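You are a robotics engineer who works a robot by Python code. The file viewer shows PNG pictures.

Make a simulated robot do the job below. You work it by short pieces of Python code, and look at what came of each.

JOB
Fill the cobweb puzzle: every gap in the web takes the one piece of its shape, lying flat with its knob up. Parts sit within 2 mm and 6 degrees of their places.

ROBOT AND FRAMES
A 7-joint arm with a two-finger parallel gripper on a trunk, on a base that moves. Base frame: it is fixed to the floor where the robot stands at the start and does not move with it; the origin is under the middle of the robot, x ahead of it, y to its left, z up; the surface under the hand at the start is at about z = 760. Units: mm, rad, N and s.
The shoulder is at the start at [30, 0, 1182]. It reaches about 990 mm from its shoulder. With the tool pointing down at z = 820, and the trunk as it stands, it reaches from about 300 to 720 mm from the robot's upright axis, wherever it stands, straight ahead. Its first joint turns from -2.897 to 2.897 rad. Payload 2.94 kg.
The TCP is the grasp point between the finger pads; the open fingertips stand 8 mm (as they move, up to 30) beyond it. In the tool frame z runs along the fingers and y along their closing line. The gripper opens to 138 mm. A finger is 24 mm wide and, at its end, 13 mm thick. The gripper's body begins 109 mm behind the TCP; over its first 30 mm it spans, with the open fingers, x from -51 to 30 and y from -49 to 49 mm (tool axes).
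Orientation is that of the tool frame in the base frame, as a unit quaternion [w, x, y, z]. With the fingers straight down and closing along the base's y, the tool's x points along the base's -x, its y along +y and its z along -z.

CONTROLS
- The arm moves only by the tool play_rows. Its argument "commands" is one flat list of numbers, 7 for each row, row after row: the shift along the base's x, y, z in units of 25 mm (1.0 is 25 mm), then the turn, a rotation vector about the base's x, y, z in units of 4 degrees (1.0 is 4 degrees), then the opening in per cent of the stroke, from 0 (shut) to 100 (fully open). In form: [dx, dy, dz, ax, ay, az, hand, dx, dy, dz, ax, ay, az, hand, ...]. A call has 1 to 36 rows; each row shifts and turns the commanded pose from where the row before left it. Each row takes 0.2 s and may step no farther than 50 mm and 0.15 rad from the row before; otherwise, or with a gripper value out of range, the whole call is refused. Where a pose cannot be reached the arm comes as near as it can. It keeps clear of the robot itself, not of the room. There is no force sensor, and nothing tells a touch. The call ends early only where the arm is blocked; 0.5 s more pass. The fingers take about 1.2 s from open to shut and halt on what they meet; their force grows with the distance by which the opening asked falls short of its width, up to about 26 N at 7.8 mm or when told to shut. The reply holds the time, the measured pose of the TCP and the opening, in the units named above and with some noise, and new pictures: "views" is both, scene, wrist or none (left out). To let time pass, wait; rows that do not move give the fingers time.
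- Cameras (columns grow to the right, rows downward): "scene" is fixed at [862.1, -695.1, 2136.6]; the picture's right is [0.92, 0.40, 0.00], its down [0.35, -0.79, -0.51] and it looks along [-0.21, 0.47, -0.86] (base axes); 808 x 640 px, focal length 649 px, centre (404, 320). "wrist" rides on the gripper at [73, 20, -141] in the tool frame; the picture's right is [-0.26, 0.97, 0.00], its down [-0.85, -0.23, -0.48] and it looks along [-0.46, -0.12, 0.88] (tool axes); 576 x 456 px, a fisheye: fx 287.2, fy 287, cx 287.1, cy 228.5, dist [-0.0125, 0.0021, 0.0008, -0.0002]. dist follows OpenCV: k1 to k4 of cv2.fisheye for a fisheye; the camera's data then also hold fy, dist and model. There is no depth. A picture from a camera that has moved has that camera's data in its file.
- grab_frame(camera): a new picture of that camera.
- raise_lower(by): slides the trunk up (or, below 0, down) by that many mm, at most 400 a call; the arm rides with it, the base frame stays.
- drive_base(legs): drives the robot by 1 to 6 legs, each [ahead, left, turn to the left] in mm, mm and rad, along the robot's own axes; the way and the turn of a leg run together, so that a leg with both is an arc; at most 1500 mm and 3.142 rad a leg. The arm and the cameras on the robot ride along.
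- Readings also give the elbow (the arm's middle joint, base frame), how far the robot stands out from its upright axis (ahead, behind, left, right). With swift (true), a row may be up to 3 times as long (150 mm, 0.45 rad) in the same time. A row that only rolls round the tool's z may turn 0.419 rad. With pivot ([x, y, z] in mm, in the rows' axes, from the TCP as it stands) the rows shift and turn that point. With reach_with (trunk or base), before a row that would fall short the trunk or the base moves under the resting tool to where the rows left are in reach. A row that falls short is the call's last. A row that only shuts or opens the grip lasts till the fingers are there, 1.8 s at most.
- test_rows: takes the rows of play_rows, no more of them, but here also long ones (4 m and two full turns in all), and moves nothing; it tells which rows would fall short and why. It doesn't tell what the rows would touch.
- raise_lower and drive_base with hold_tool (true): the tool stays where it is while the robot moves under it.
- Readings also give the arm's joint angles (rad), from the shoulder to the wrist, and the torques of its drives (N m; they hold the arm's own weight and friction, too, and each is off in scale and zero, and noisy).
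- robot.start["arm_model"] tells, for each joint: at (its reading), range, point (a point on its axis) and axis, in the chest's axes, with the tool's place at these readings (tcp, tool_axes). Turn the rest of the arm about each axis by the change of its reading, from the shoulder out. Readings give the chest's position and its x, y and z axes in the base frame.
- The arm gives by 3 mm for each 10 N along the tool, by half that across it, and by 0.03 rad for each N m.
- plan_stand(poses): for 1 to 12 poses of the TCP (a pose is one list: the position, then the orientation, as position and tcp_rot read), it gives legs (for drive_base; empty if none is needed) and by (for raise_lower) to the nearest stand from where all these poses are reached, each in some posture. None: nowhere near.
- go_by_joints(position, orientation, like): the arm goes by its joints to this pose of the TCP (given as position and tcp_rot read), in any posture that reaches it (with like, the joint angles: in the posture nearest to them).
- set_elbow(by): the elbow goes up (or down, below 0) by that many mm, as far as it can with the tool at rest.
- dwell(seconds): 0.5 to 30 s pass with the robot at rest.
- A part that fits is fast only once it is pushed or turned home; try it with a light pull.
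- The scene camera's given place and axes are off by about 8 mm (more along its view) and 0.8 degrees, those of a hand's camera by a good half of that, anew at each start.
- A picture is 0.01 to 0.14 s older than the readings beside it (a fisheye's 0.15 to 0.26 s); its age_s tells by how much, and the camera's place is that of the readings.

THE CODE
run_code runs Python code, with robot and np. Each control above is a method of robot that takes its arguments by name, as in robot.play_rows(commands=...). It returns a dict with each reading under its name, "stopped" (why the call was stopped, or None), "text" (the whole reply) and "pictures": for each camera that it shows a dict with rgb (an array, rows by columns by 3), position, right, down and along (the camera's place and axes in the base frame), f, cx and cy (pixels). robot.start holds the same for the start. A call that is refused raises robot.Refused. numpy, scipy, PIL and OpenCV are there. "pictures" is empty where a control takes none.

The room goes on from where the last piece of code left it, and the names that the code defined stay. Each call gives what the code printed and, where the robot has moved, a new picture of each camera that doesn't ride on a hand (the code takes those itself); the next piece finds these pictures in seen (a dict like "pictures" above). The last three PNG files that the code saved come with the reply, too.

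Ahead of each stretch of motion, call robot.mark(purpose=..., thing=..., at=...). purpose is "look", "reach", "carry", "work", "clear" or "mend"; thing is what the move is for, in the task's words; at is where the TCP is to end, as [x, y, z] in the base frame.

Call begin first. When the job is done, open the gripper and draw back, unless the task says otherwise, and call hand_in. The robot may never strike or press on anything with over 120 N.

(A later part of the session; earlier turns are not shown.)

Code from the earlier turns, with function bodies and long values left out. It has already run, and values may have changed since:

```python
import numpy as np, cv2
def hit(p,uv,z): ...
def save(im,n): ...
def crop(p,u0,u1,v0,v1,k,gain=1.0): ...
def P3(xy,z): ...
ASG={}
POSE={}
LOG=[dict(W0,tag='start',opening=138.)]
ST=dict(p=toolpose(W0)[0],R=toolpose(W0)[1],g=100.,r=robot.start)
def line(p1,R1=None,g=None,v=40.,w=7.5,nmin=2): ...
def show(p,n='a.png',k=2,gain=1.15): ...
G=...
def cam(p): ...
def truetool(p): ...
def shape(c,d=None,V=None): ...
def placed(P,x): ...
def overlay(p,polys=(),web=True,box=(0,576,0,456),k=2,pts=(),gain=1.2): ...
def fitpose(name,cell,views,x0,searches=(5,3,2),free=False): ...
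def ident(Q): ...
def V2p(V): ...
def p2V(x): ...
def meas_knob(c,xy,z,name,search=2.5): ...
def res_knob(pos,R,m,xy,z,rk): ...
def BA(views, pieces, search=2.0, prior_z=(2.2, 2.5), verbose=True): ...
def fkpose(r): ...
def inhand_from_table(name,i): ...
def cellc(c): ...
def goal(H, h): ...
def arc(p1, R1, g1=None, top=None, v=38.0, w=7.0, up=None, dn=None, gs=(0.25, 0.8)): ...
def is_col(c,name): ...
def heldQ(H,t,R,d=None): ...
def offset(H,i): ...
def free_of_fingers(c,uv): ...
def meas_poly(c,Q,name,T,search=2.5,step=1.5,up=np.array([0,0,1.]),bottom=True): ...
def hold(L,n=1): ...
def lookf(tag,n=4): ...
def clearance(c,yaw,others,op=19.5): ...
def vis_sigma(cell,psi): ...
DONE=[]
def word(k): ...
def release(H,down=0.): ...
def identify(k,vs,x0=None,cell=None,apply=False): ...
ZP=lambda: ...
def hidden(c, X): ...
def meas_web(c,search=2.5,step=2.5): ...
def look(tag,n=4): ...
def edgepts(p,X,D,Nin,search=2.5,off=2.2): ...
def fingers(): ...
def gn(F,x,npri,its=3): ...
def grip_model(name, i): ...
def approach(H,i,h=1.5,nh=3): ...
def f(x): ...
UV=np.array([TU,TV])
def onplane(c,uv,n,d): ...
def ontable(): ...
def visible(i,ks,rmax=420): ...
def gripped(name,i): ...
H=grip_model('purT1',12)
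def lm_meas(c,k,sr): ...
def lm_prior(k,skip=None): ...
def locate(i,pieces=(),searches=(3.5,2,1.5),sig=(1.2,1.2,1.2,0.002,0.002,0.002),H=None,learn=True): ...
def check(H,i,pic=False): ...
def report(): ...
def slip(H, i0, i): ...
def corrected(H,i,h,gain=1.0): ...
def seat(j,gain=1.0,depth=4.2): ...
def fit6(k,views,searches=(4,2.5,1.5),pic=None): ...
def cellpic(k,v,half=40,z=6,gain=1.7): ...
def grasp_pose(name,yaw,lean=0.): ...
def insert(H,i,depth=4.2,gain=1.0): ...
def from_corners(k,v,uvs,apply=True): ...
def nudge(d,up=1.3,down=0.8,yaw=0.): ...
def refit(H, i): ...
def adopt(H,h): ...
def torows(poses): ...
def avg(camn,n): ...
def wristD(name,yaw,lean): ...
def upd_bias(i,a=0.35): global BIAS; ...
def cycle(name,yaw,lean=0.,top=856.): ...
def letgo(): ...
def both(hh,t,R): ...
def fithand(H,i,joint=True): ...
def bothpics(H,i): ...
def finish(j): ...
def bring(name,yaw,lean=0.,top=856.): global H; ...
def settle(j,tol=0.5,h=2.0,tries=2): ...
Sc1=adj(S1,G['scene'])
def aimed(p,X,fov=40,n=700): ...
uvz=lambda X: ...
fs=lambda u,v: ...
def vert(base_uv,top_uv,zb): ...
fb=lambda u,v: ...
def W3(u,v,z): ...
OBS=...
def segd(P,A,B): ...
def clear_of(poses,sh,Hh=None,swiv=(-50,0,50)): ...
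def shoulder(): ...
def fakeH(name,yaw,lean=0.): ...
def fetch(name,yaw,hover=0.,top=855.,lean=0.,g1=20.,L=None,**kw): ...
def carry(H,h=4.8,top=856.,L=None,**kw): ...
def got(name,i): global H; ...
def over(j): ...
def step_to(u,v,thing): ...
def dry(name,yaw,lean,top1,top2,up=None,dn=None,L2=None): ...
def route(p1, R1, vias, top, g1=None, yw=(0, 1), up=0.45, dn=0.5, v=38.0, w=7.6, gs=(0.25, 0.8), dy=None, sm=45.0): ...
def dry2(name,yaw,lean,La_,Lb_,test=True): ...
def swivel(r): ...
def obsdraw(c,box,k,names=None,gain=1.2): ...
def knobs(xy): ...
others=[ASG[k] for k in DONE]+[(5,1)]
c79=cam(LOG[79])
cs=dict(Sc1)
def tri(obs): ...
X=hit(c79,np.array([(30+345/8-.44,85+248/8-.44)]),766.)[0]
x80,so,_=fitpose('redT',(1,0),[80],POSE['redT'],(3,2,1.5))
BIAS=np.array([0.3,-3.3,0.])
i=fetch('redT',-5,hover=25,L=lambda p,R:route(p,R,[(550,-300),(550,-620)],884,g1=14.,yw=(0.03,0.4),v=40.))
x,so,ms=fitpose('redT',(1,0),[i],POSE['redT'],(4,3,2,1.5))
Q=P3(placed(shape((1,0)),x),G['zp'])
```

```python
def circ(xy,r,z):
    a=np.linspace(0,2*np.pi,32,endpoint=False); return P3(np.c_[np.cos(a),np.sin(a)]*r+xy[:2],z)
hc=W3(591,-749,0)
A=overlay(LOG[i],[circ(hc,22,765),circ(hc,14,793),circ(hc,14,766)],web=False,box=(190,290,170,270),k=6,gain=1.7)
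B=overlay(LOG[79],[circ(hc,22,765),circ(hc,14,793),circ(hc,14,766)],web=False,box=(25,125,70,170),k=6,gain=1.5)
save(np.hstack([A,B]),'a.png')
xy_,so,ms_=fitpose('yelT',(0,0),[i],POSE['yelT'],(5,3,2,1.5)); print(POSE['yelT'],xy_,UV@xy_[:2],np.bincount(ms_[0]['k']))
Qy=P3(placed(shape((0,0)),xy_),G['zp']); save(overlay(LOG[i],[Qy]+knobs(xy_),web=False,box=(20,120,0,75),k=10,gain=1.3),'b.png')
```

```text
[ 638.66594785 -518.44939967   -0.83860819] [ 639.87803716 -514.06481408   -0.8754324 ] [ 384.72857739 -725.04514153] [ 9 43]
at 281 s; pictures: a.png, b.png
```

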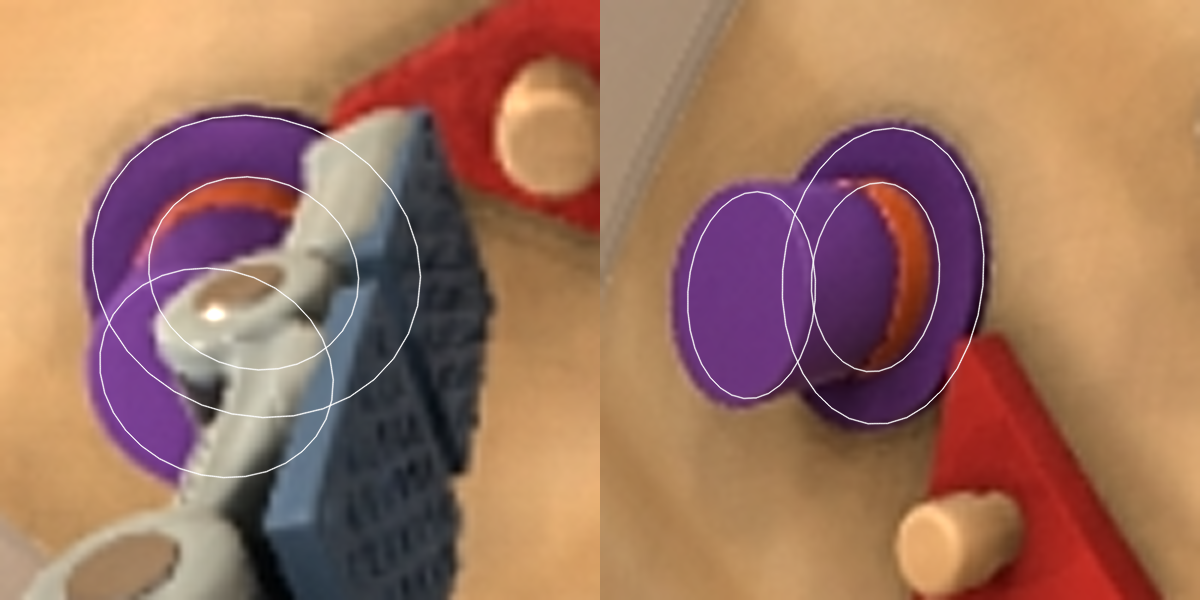

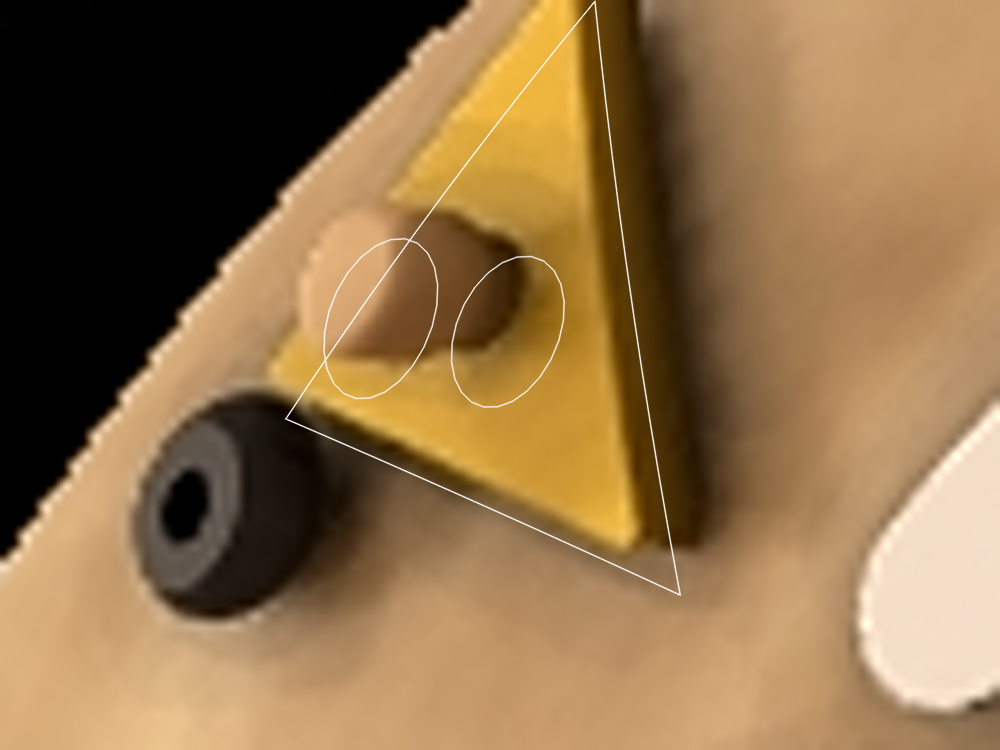

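```python
POSE['redT']=x; ih=i; upd_bias(ih,0.8); print(BIAS)
i=fetch('redT',-5,L=lambda p,R:line(p,R,v=14.))
print(swivel(ST['r'])); got('redT',i)
Qh=heldQ(H,*truetool(LOG[i])); 
A=overlay(LOG[i],[Qh,Qh-[0,0,9]],web=False,box=(215,325,145,235),k=8,gain=2.0,pts=[H['m0']['uv']]); B=crop(LOG[i],215,325,145,235,8,2.0)
save(np.hstack([A,B]),'a.png')
```

```text
[-0.34330002 -1.85801277  0.4557239 ]
[(8, 'hat', 'hand', 2), (46, 'fig R hand', 'arm-50', 2), (47, 'arm1', 'hand', 2), (47, 'bone', 'hand', 2), (64, 'cabinet', 'hand', 1), (68, 'arm2', 'hand', 2)]
rows 7 clock 282.8 pos [828.3, -410.2, 802.6] open 12.7 q [0.304, 1.33, 0.298, 0.845, -0.342, 1.009, 0.065] stopped None
85 grip redT tool [ 828.26 -409.44  801.7 ] -cmd [ 0.12 -2.5  -0.12] rot-cmd [ 0.11  0.29 -0.2 ] read-cmd [ 0.2 -3.3  0.8] open 12.7
18.16064660008102
view 85 web pts 0 mad None lm pts 0 mad None dv [0. 0. 0.] [0. 0. 0.] true-cmd [ 0.12 -2.5  -0.12] [ 0.11  0.29 -0.2 ]
in hand [-0.23  0.46 29.68] moved [ 0.14 -0.67] 0.4 mad 0.26 [ 0  6 33]
at 283 s; pictures: scene, b.png, a.png
```

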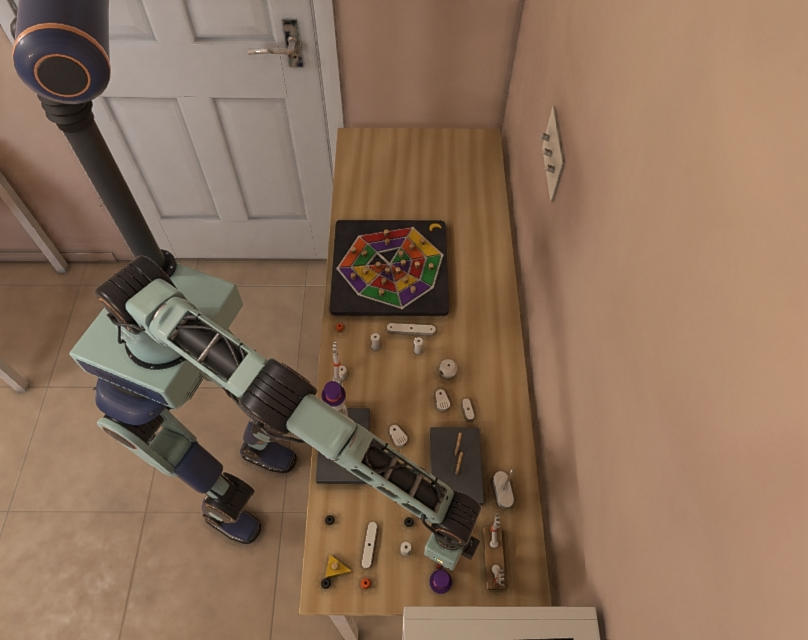

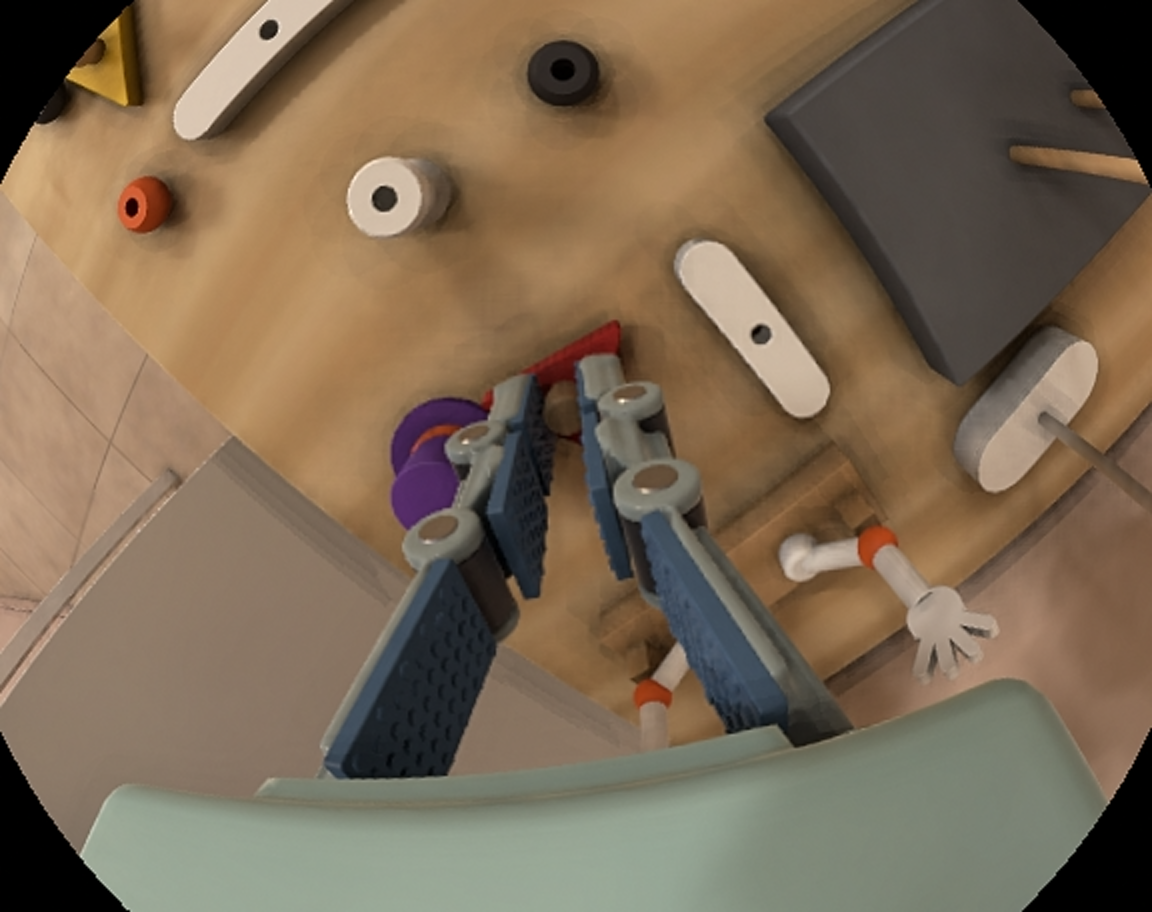

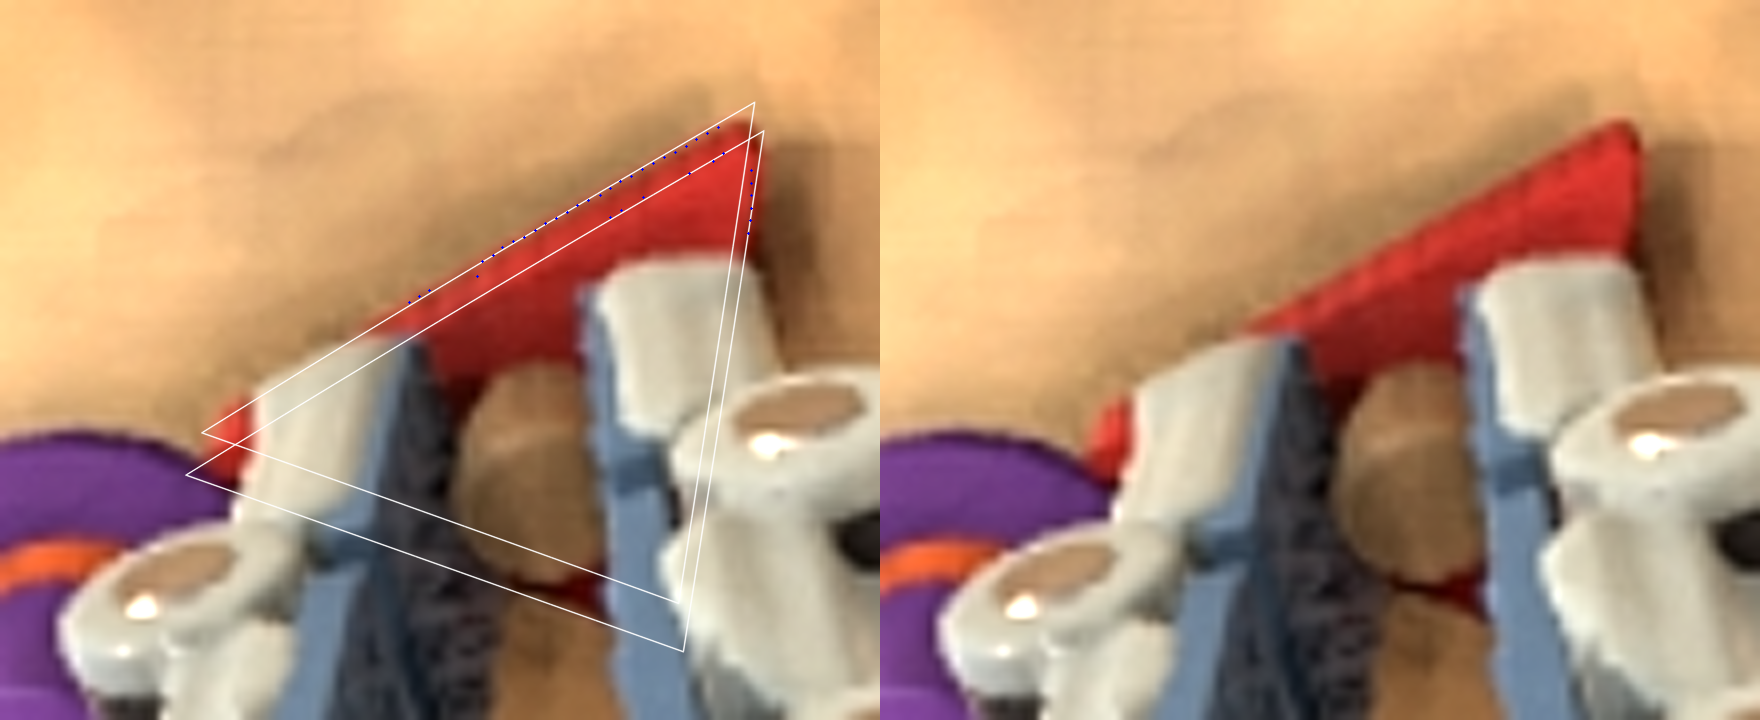

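```python
BIAS=np.array([-0.2,-3.3,0.])
Lf=lambda p,R:route(p,R,[(550,-620),(546,-330)],890,yw=(0.50,0.99),up=0.4,v=45.,w=8.3)
Lt=Lf(*goal(H,4.8)); rr=np.array(torows(Lt)).reshape(-1,7); print(len(Lt),(np.linalg.norm(rr[:,:3],axis=1)*25).max(),(np.linalg.norm(rr[:,3:6],axis=1)*4).max()); clear_of(Lt,shoulder(),H)
assert len(Lt)<=34
j=over(carry(H,L=Lf))
```

```text
32 40.39631123507981 7.450891159583995
[(5, 'hat', 'piece', 0), (35, 'bone', 'piece', 17), (49, 'arm1', 'hand', 0), (49, 'peg', 'piece', 9), (50, 'fig R hand', 'arm-50', 0), (60, 'figure', 'hand', 9)]
[(5, 'hat', 'piece', 0), (35, 'bone', 'piece', 17), (49, 'arm1', 'hand', 0), (49, 'peg', 'piece', 9), (50, 'fig R hand', 'arm-50', 0), (60, 'figure', 'hand', 9)]
rows 35 clock 289.9 pos [395.2, 212.5, 823.7] open 12.7 q [-0.719, 1.112, 0.646, 1.492, -0.815, 0.833, -0.106] stopped None
86 over redT tool [395.33 213.22 822.52] -cmd [ 0.28 -2.18 -0.21] rot-cmd [-0.2   0.4  -0.44] read-cmd [ 0.1 -2.9  1. ] open 12.7
view 86 web pts 263 mad 0.15 lm pts 1639 mad 0.2 dv [ 1.09 -0.85  0.54] [-0.02  0.08  0.  ] true-cmd [ 1.36 -3.02  0.33] [-0.22  0.47 -0.44]
hand: shift [-0.04 -0.06 -0.  ] turn [ 0.01  0.01 -0.19] mad now 1.0 [1 6]
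underside off gap [1.2  0.08 5.13] turn [-0.2   0.49 -0.63] worst edge 0.81
at 290 s; pictures: scene, a.png, c.png
```

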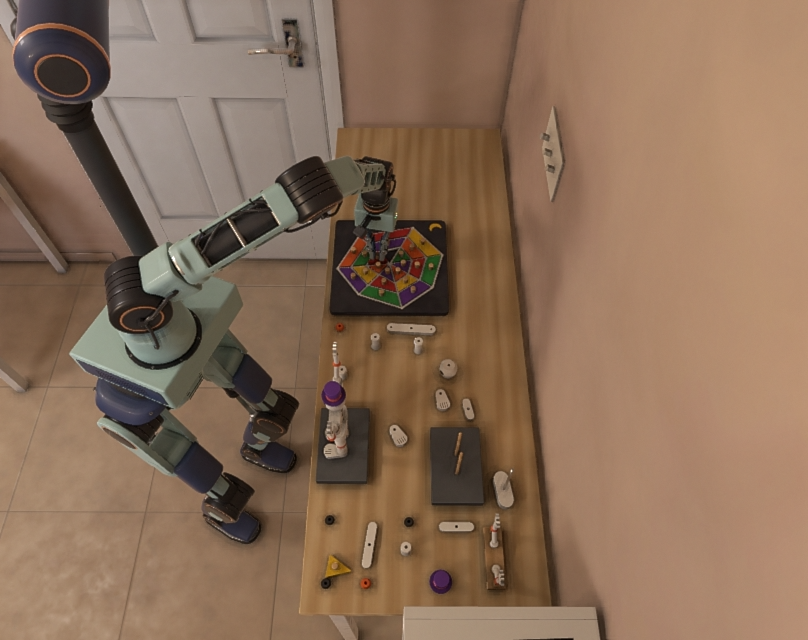

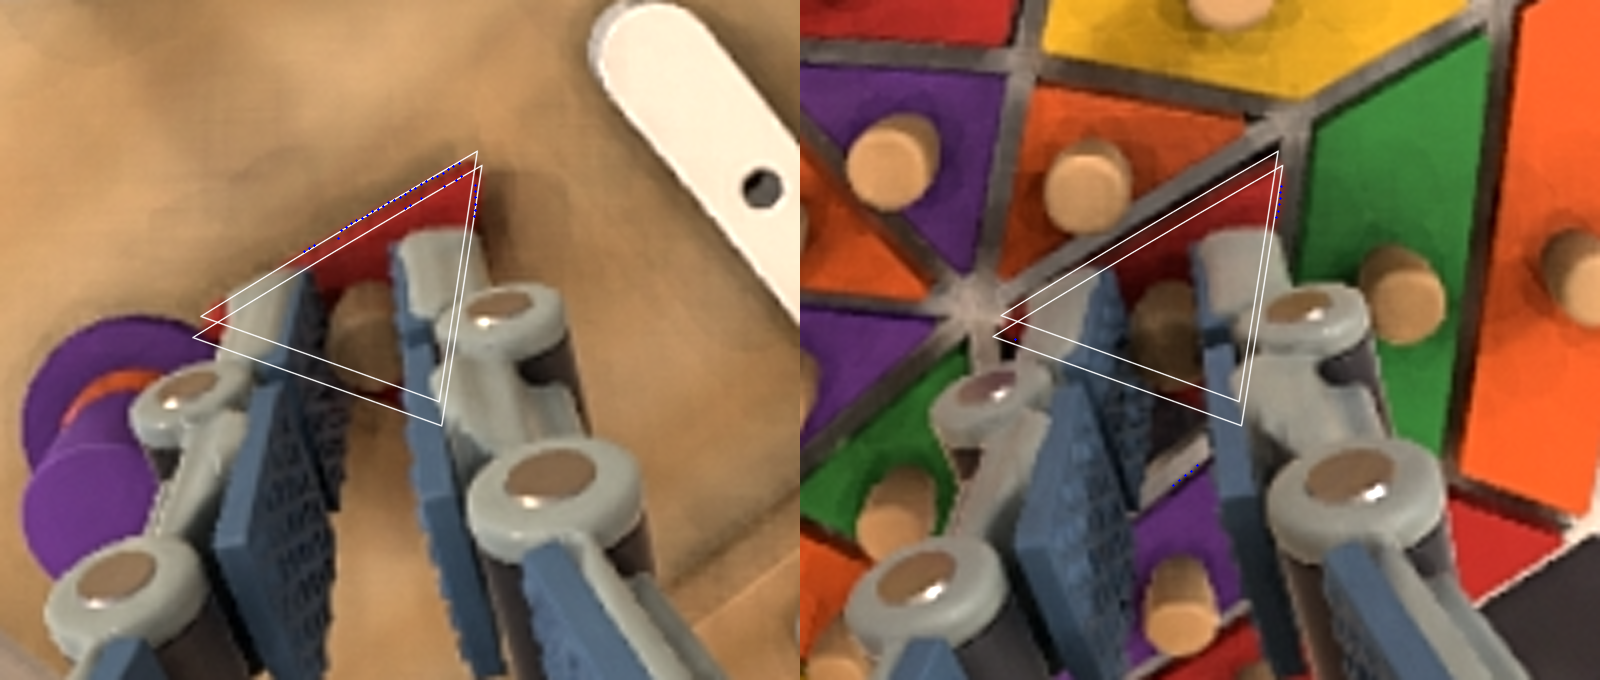

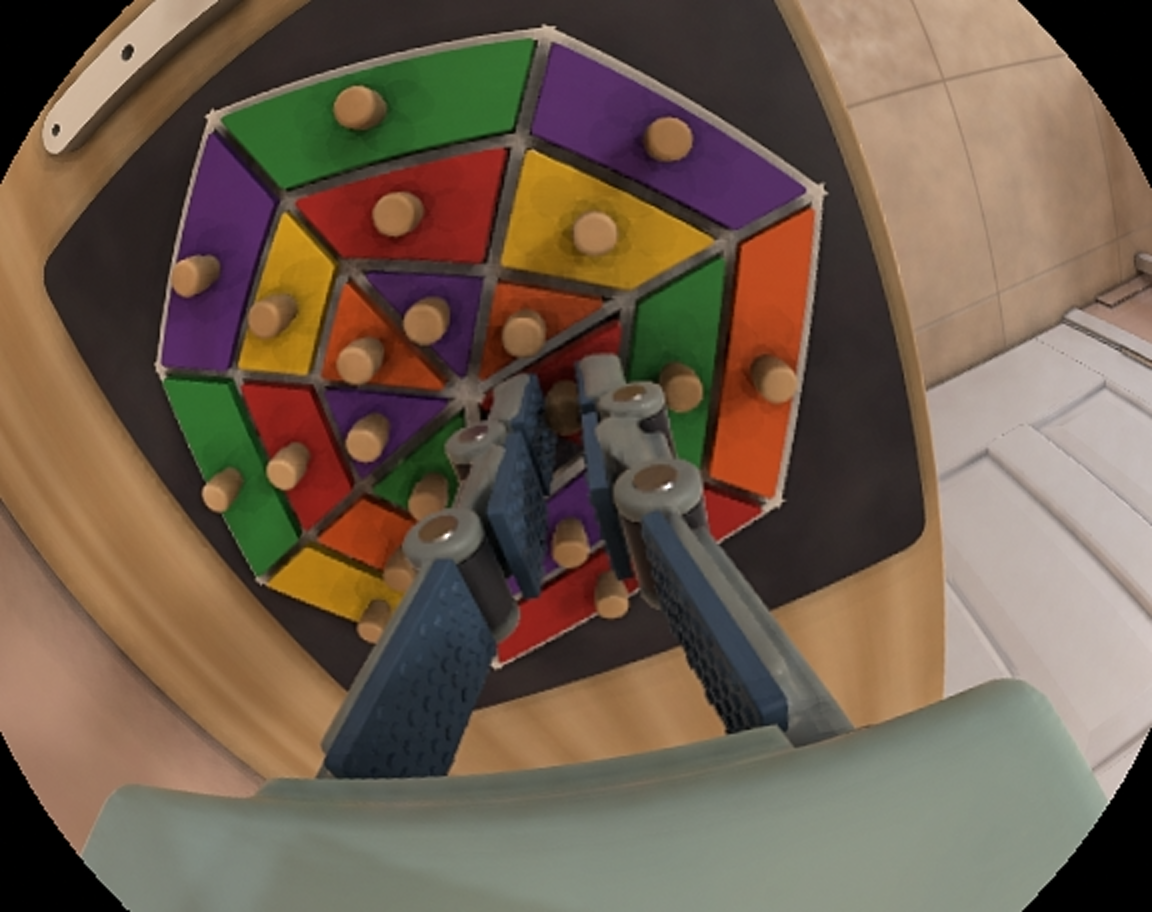

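```python
def big(H,j,box=(215,325,145,235),k=8):
    out=[]
    for v in (H['i0'],j):
        Qh=heldQ(H,*truetool(LOG[v])); out.append(np.vstack([overlay(LOG[v],[Qh,Qh-[0,0,9]],web=False,box=box,k=k,gain=2.0),crop(LOG[v],*box,k,2.0)]))
    save(np.hstack(out),'a.png')
big(H,j); print(H['p'],H['p0'])
```

```text
[-0.1830745   0.50984838 29.68190516] [-0.22972026  0.45560904 29.67825335]
at 290 s; pictures: a.png
```

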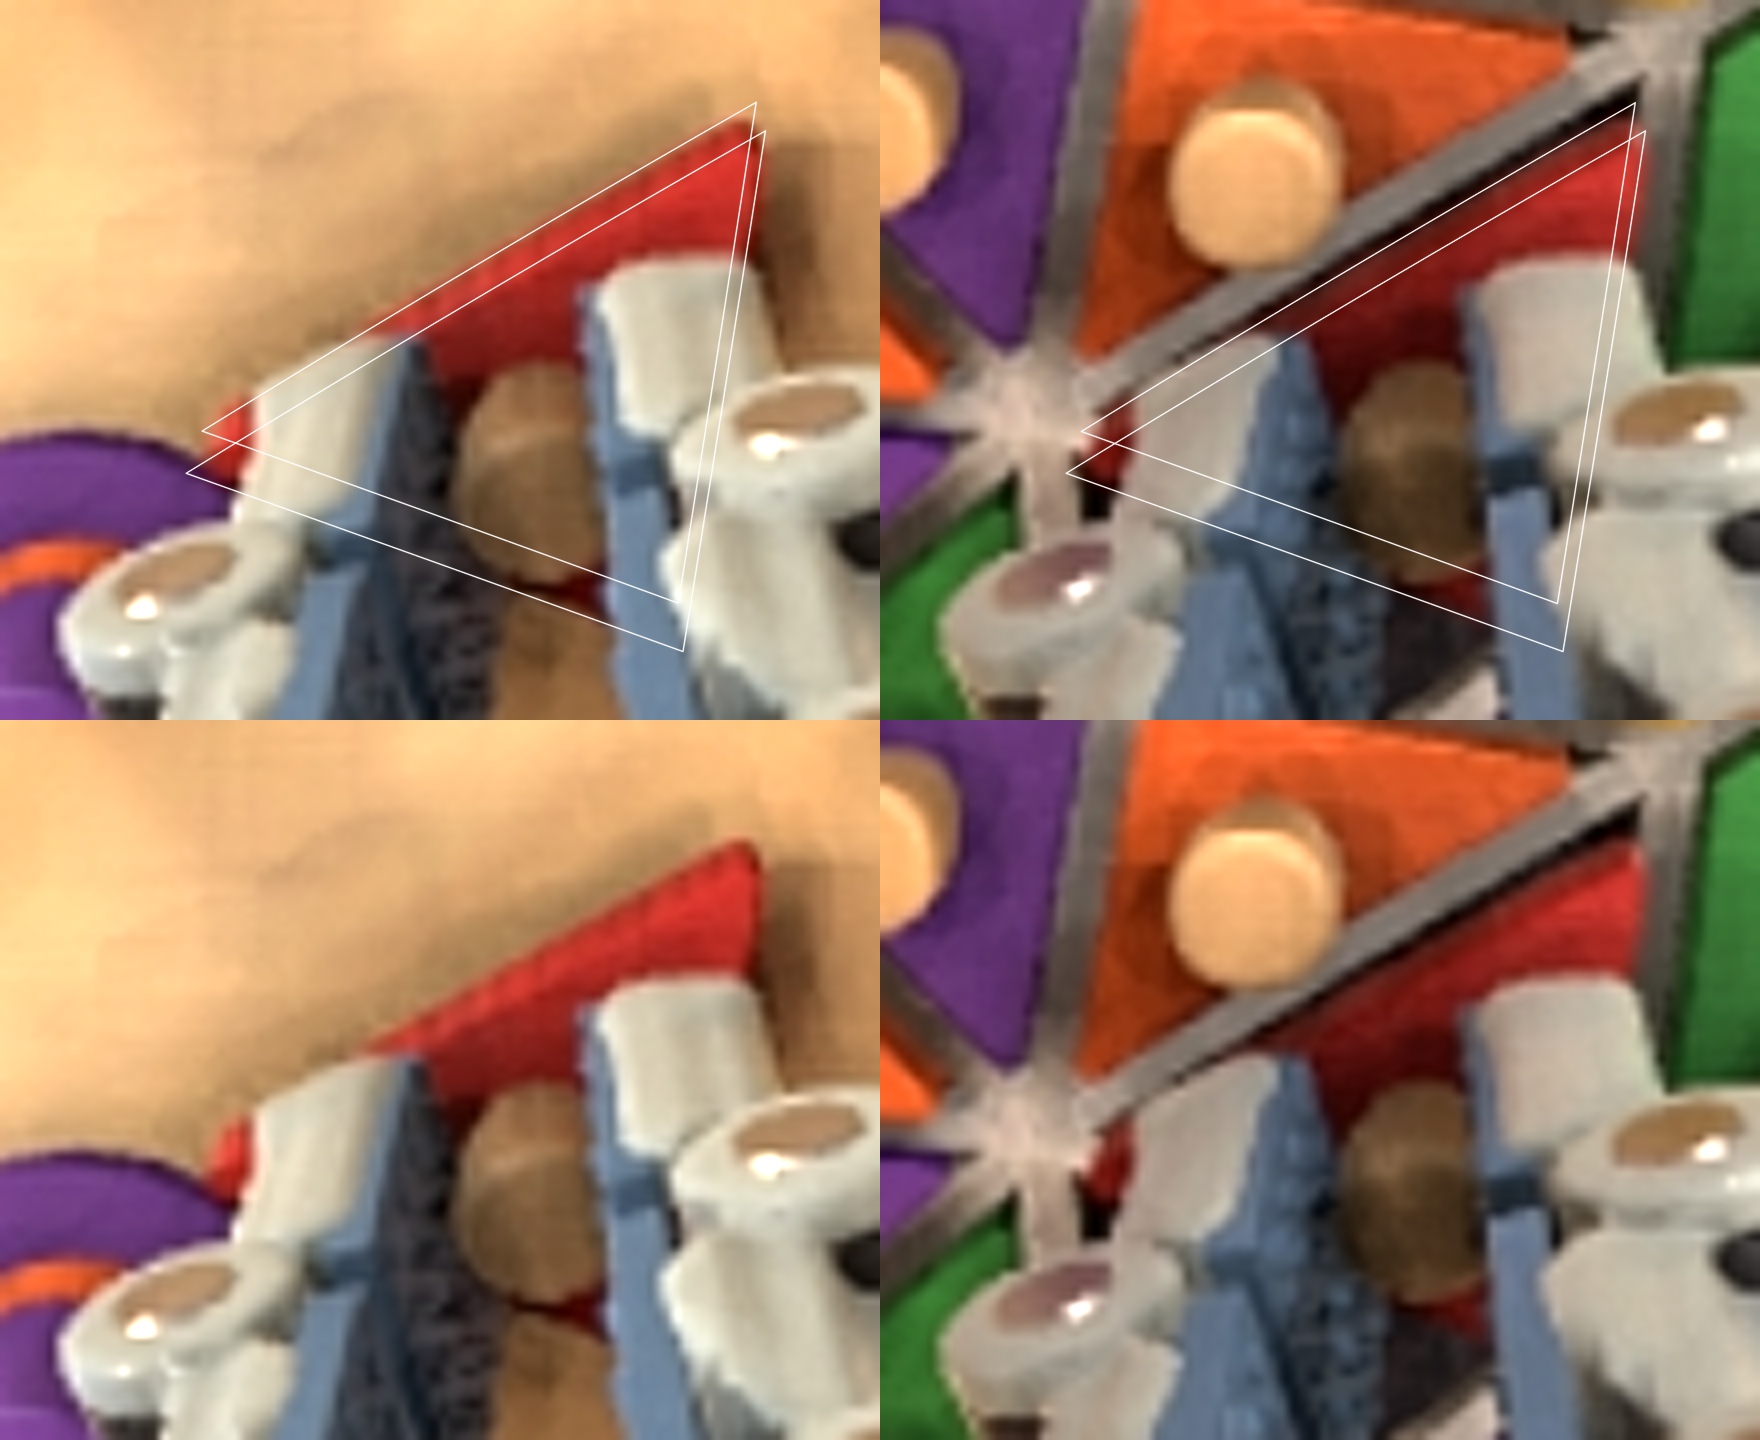

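```python
j=finish(j)
```

```text
underside off gap [1.2  0.08 5.13] turn [-0.2   0.49 -0.63] worst edge 0.81
rows 5 clock 291.0 pos [393.2, 210.9, 819.7] open 12.7 q [-0.726, 1.112, 0.637, 1.501, -0.826, 0.817, -0.099] stopped None
87 low redT tool [394.63 212.59 818.34] -cmd [ 0.57 -2.67 -1.27] rot-cmd [-0.08  0.13 -0.42] read-cmd [-0.9 -4.4  0.1] open 12.7
view 87 web pts 259 mad 0.12 lm pts 1617 mad 0.22 dv [ 0.75 -0.35  0.94] [-0.06  0.17 -0.03] true-cmd [ 1.32 -3.03 -0.33] [-0.13  0.31 -0.45]
hand: shift [-0.04 -0.06 -0.  ] turn [ 0.01  0.01 -0.2 ] mad now 0.96 [1 6]
underside off gap [0.46 0.06 1.34] turn [-0.02  0.03 -0.14] worst edge 0.29
rows 5 clock 292.1 pos [395.3, 212.2, 814.1] open 12.7 q [-0.733, 1.124, 0.632, 1.492, -0.829, 0.815, -0.099] stopped None
88 in redT tool [395.24 212.54 813.95] -cmd [ 1.49 -2.68 -0.12] rot-cmd [-0.31  0.09 -0.4 ] read-cmd [ 1.6 -3.   0. ] open 12.7
view 88 web pts 258 mad 0.11 lm pts 1618 mad 0.21 dv [-0.22 -0.19  1.62] [ 0.04  0.18 -0.08] true-cmd [ 1.27 -2.87  1.51] [-0.27  0.27 -0.48]
hand: shift [-0.04 -0.04 -0.  ] turn [ 0.01  0.01 -0.13] mad now 0.74 [3 6]
underside off gap [ 0.13  0.11 -2.36] turn [-0.14 -0.02 -0.04] worst edge 0.17
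[-1.18, -15.45, 5.74, -6.16, 0.26, -0.85, 0.11] [-0.32, -15.68, 4.92, -5.86, 0.13, 0.08, 0.02]
at 292 s; pictures: scene, a.png
```

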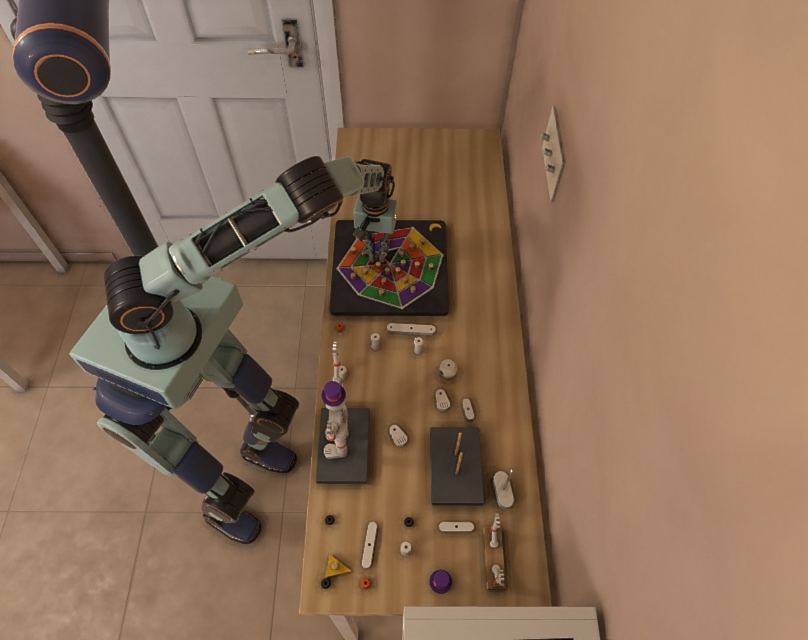

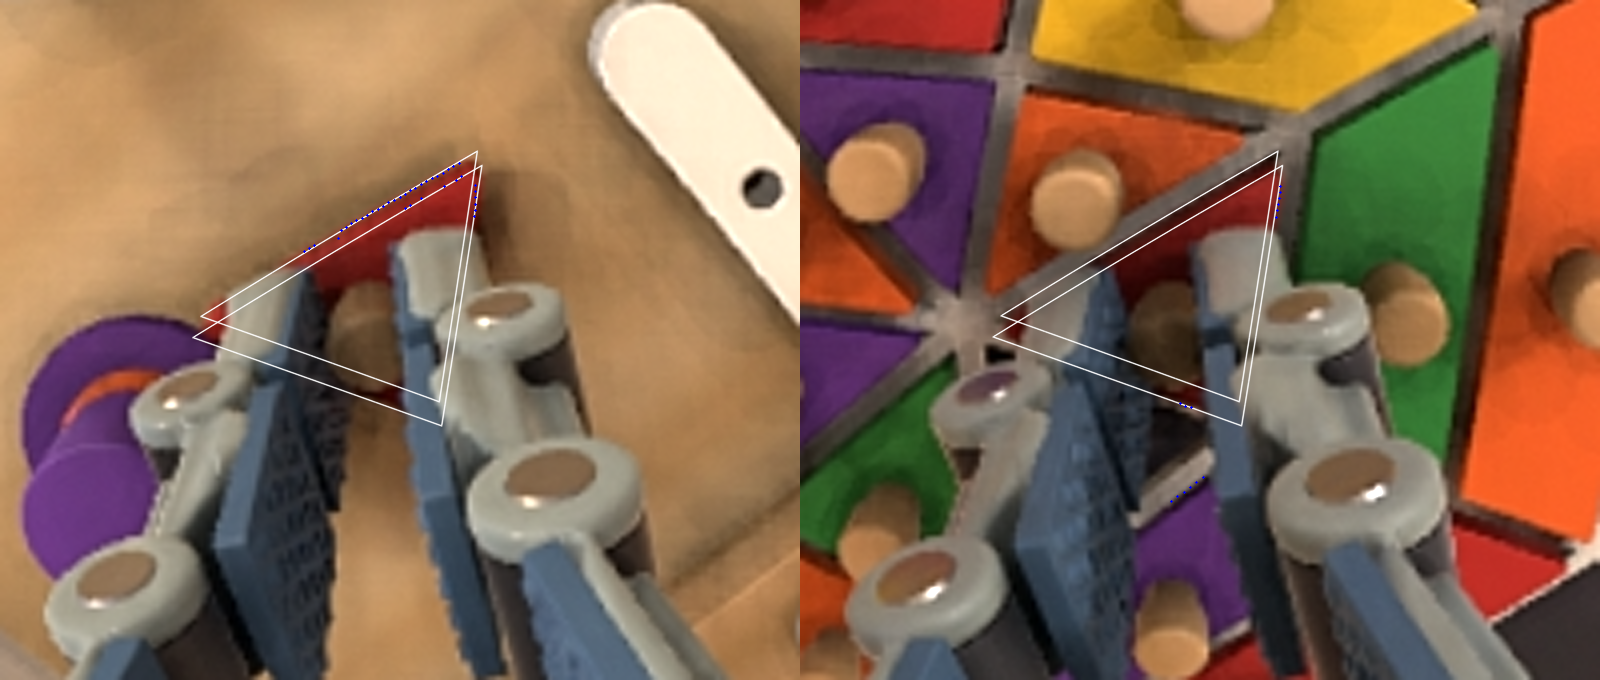

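```python
c84=cam(LOG[84]); px=lambda a,b:(20+a/10-.45,b/10-.45)
kn=hit(c84,np.array([px(358,282)]),G['zp']+16)[0]; cr=hit(c84,np.array([px(266,374),px(640,552)]),G['zp']); print(kn,UV@kn[:2],cr,np.linalg.norm(cr[0]-cr[1]))
print(placed(shape((0,0)),POSE['yelT']), np.linalg.norm(np.roll(shape((0,0)),-1,0)-shape((0,0)),axis=1))
xy_,so,ms_=fitpose('yelT',(0,0),[84],np.r_[kn[:2],-0.85],(2,1.5,1.2)); print(xy_,UV@xy_[:2],np.bincount(ms_[0]['k']),np.std(so.fun))
Qy=P3(placed(shape((0,0)),xy_),G['zp']); save(overlay(LOG[84],[Qy,Qy-[0,0,9]]+knobs(xy_),web=False,box=(20,120,0,75),k=10,gain=1.3),'b.png')
bd=hit(c84,np.array([px(190,505)]),779.)[0]; print('bead',UV@bd[:2])
POSE['yelT']=xy_; th=np.degrees(xy_[2]); others=[ASG[k] for k in DONE]+[(1,0)]
for psi in list(range(-36,-14,3))+list(range(144,166,3)): print(psi,round(psi+th),round(clearance((0,0),psi,others),1),round(vis_sigma((0,0),psi)[0],2))
```

```text
[ 635.3390542  -515.00813609  788.01749514] [ 380.18616353 -724.11848139] [[ 623.93898994 -539.51704199  772.01749514]
 [ 666.73768814 -508.89783935  772.01749514]] 52.62379820081851
[[ 629.22967736 -543.64638879]
 [ 670.95862847 -509.98140093]
 [ 615.80953773 -501.72040928]] [53.61563921 55.76438103 44.02144824]
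[ 638.35043498 -514.38931401   -0.84045511] [ 383.19704578 -724.73972453] [ 8 32] 0.35954435186403594
bead [ 366.03135333 -752.03423868]
-36 -84 4.5 0.15
-33 -81 5.7 0.15
-30 -78 6.8 0.15
-27 -75 7.2 0.16
-24 -72 7.0 0.16
-21 -69 6.7 0.16
-18 -66 6.2 0.2
-15 -63 5.2 0.31
144 96 4.5 0.43
147 99 5.7 0.44
150 102 6.8 0.2
153 105 7.2 0.19
156 108 7.0 0.19
159 111 6.7 0.19
162 114 6.2 0.19
165 117 5.2 0.18
at 292 s; pictures: b.png
```

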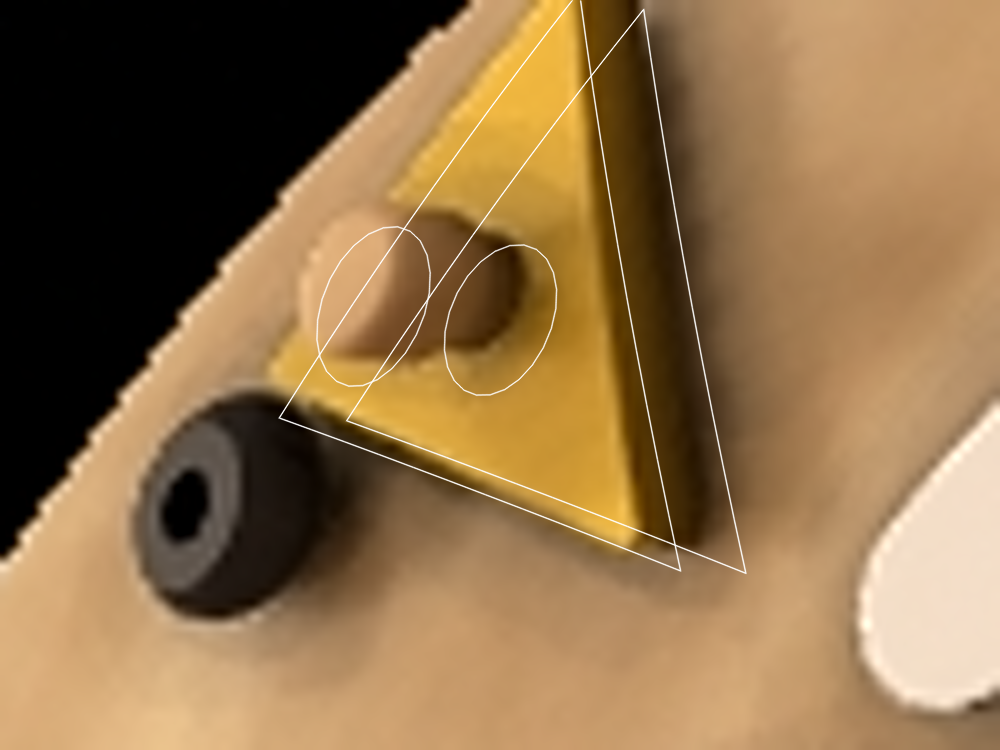

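```python
POSE['yelT']=np.array([635.6,-515.3,np.radians(-50)])
OBS.append(('bead',W3(367,-754,768),W3(367,-754,772),10))
print(wristD('yelT',106,0))
La,Lb=dry2('yelT',106,0,lambda p,R:route(p,R,[(535,-300),(535,-625)],884,v=43.,sm=55.),lambda p,R:route(p,R,[(535,-625),(535,-300)],890,yw=(0.3,0.98),up=0.4,v=44.,sm=55.))
print([tuple((UV@p[:2]).round()) for p,R,g in La[::3]])
```

```text
(524, [381.0, -725.0])
[(12, 'bead', 'hand', 29), (40, 'fig R hand', 'arm-50', 29), (42, 'bone', 'hand', 10), (51, 'peg', 'hand', 17), (64, 'fig R arm', 'hand', 22), (65, 'figure', 'hand', 16)]
[(-4, 'bead', 'piece', 0), (35, 'bone', 'piece', 18), (42, 'fig R hand', 'arm-50', 0), (53, 'peg', 'hand', 11), (63, 'skull', 'piece', 16), (65, 'fig R arm', 'hand', 6)]
30 30 32 place yaw 156.0
every row is in reach
[(np.float64(447.0), np.float64(42.0)), (np.float64(450.0), np.float64(30.0)), (np.float64(477.0), np.float64(-75.0)), (np.float64(506.0), np.float64(-187.0)), (np.float64(530.0), np.float64(-301.0)), (np.float64(535.0), np.float64(-418.0)), (np.float64(534.0), np.float64(-534.0)), (np.float64(497.0), np.float64(-642.0)), (np.float64(407.0), np.float64(-708.0)), (np.float64(381.0), np.float64(-725.0))]
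at 292 s; pictures: scene
```

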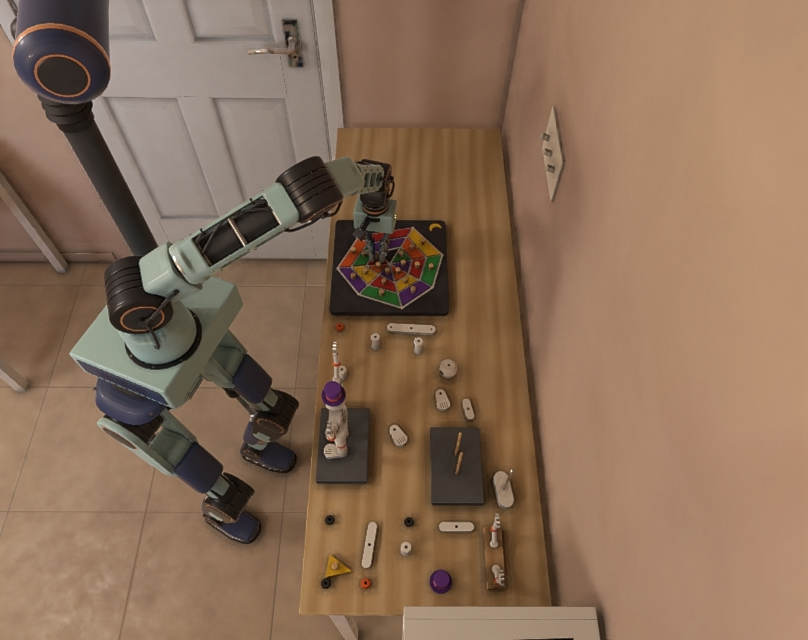

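```python
letgo(); BIAS=np.array([0.3,-2.6,0.])
i=fetch('yelT',106,hover=24,L=lambda p,R:route(p,R,[(535,-300),(535,-625)],884,g1=18.,v=43.,sm=55.,up=0.4))
print(swivel(ST['r']))
x,so,ms=fitpose('yelT',(0,0),[i],POSE['yelT'],(5,3,2,1.5)); print(POSE['yelT'],x,np.std(so.fun),np.bincount(ms[0]['k']))
Q=P3(placed(shape((0,0)),x),G['zp']); show(LOG[i],'a.png'); save(overlay(LOG[i],[Q,Q-[0,0,9]]+knobs(x),web=False,box=(195,365,115,255),k=6,pts=[ms[0]['uv']],gain=1.5),'b.png')
```

```text
underside off gap [ 0.13  0.11 -2.36] turn [-0.14 -0.02 -0.04] worst edge 0.17
rows 2 clock 292.6 pos [393.6, 212.1, 814.2] open 12.7 q [-0.733, 1.124, 0.63, 1.496, -0.831, 0.81, -0.096] stopped None
rows 1 clock 293.2 pos [392.9, 213.5, 811.3] open 18.8 q [-0.733, 1.124, 0.63, 1.496, -0.831, 0.808, -0.096] stopped None
[(27, 'bead', 'hand', 28), (42, 'bone', 'hand', 10), (50, 'peg', 'hand', 17), (53, 'fig R hand', 'arm-50', 28), (63, 'fig R arm', 'hand', 22), (65, 'figure', 'hand', 16)]
rows 31 clock 299.5 pos [636.3, -516.0, 823.7] open 23.5 q [0.911, 1.021, 0.632, 1.703, -0.873, 0.723, -1.648] stopped None
89 hover yelT tool [ 636.38 -515.26  825.88] -cmd [ 0.44 -2.33  0.06] rot-cmd [-0.17 -0.   -0.07] read-cmd [ 0.4 -3.1 -2.1] open 23.5
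30.88730559200549
[ 635.6        -515.3          -0.87266463] [ 633.54956611 -516.90911585   -0.88246878] 0.1259851370339872 [33 12 10]
at 300 s; pictures: scene, a.png, b.png
```

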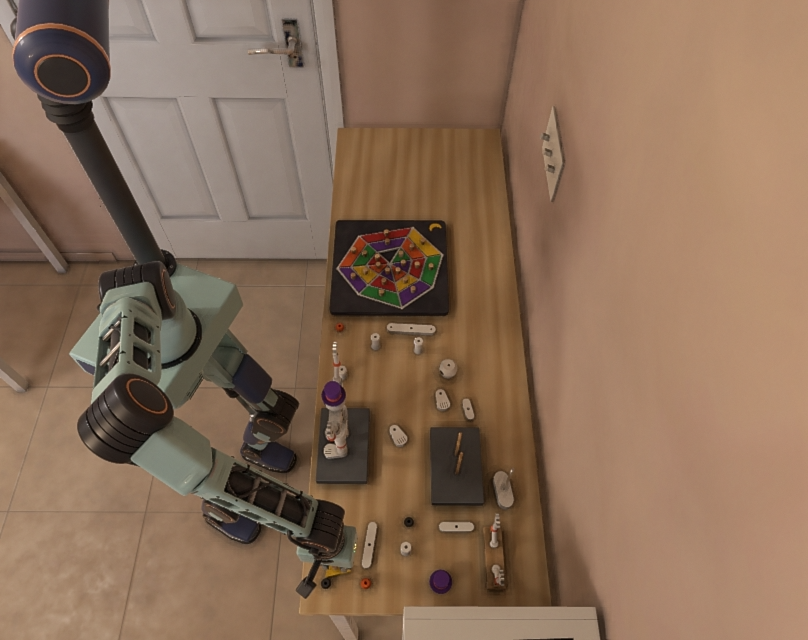

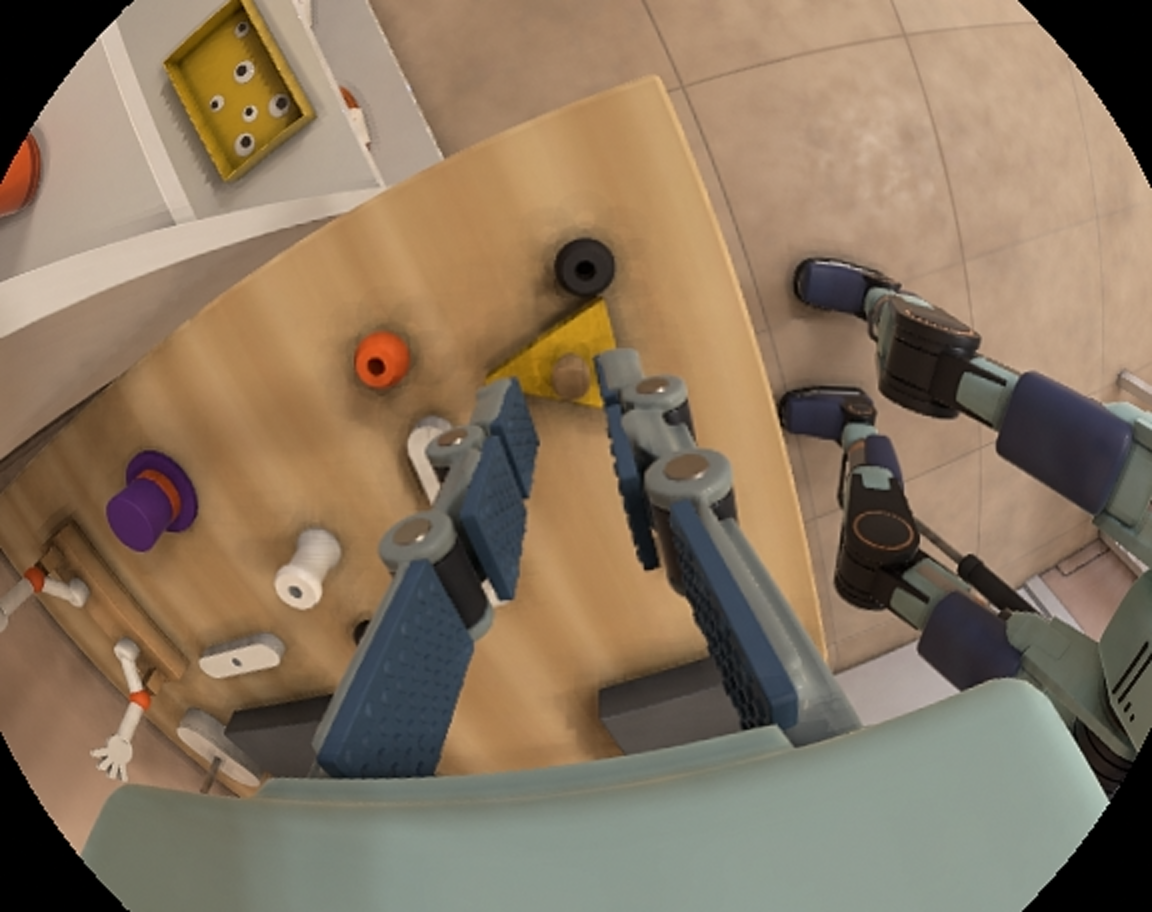

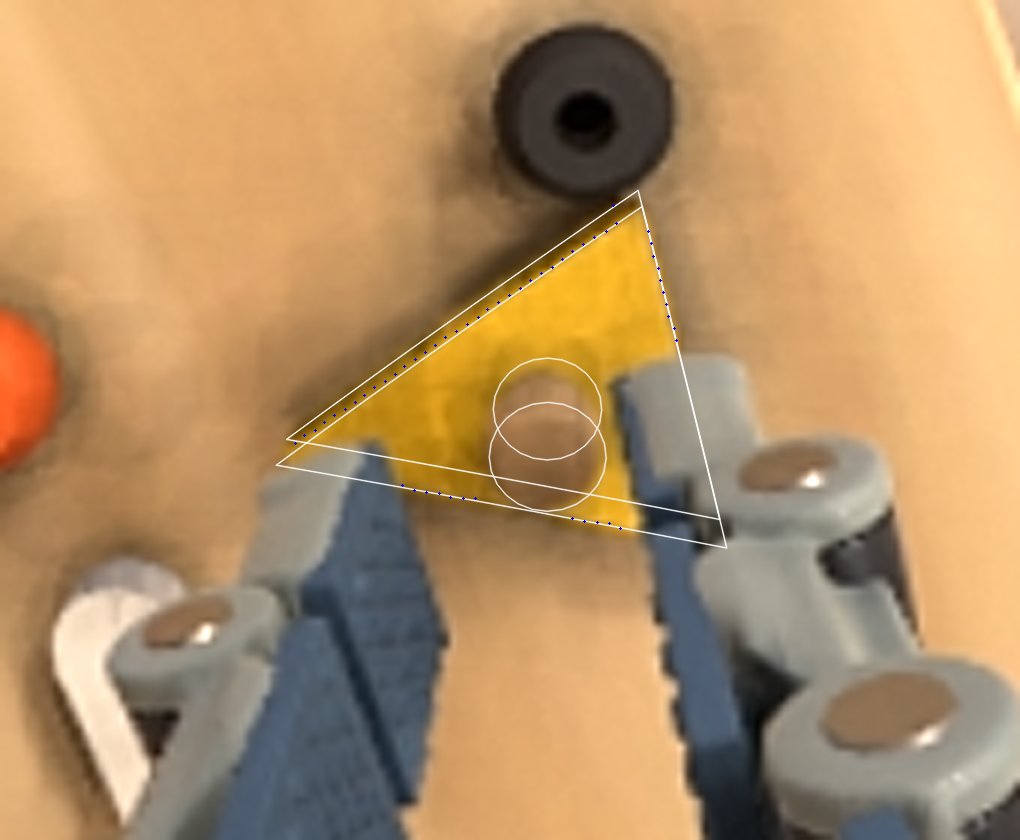

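```python
POSE['yelT']=x; ih=i; upd_bias(ih,0.8); print(BIAS)
i=fetch('yelT',106,L=lambda p,R:line(p,R,v=14.))
got('yelT',i)
Qh=heldQ(H,*truetool(LOG[i])); 
A=overlay(LOG[i],[Qh,Qh-[0,0,9]],web=False,box=(220,330,140,235),k=8,gain=1.7,pts=[H['m0']['uv']]); B=crop(LOG[i],220,330,140,235,8,1.7)
save(np.hstack([A,B]),'a.png')
```

```text
[ 0.41389683 -2.38093522  0.04997867]
[(13, 'bead', 'hand', 2), (39, 'fig R hand', 'arm-50', 2), (87, 'fig R arm', 'arm-50', 2), (100, 'bone', 'hand', 2), (109, 'figure', 'arm-50', 2), (134, 'fig L hand', 'arm-50', 2)]
rows 7 clock 301.6 pos [634.7, -517.8, 802.0] open 12.9 q [0.897, 1.065, 0.6, 1.686, -0.895, 0.691, -1.641] stopped None
90 grip yelT tool [ 634.97 -516.28  802.17] -cmd [ 1.2  -1.52  0.36] rot-cmd [-0.1   0.07 -0.06] read-cmd [ 0.9 -3.   0.2] open 12.9
view 90 web pts 0 mad None lm pts 0 mad None dv [0. 0. 0.] [0. 0. 0.] true-cmd [ 1.2  -1.52  0.36] [-0.1   0.07 -0.06]
in hand [-0.87  0.73 30.16] moved [0.45 1.21] -0.69 mad 0.14 [45  1  6]
at 302 s; pictures: scene, b.png, a.png
```

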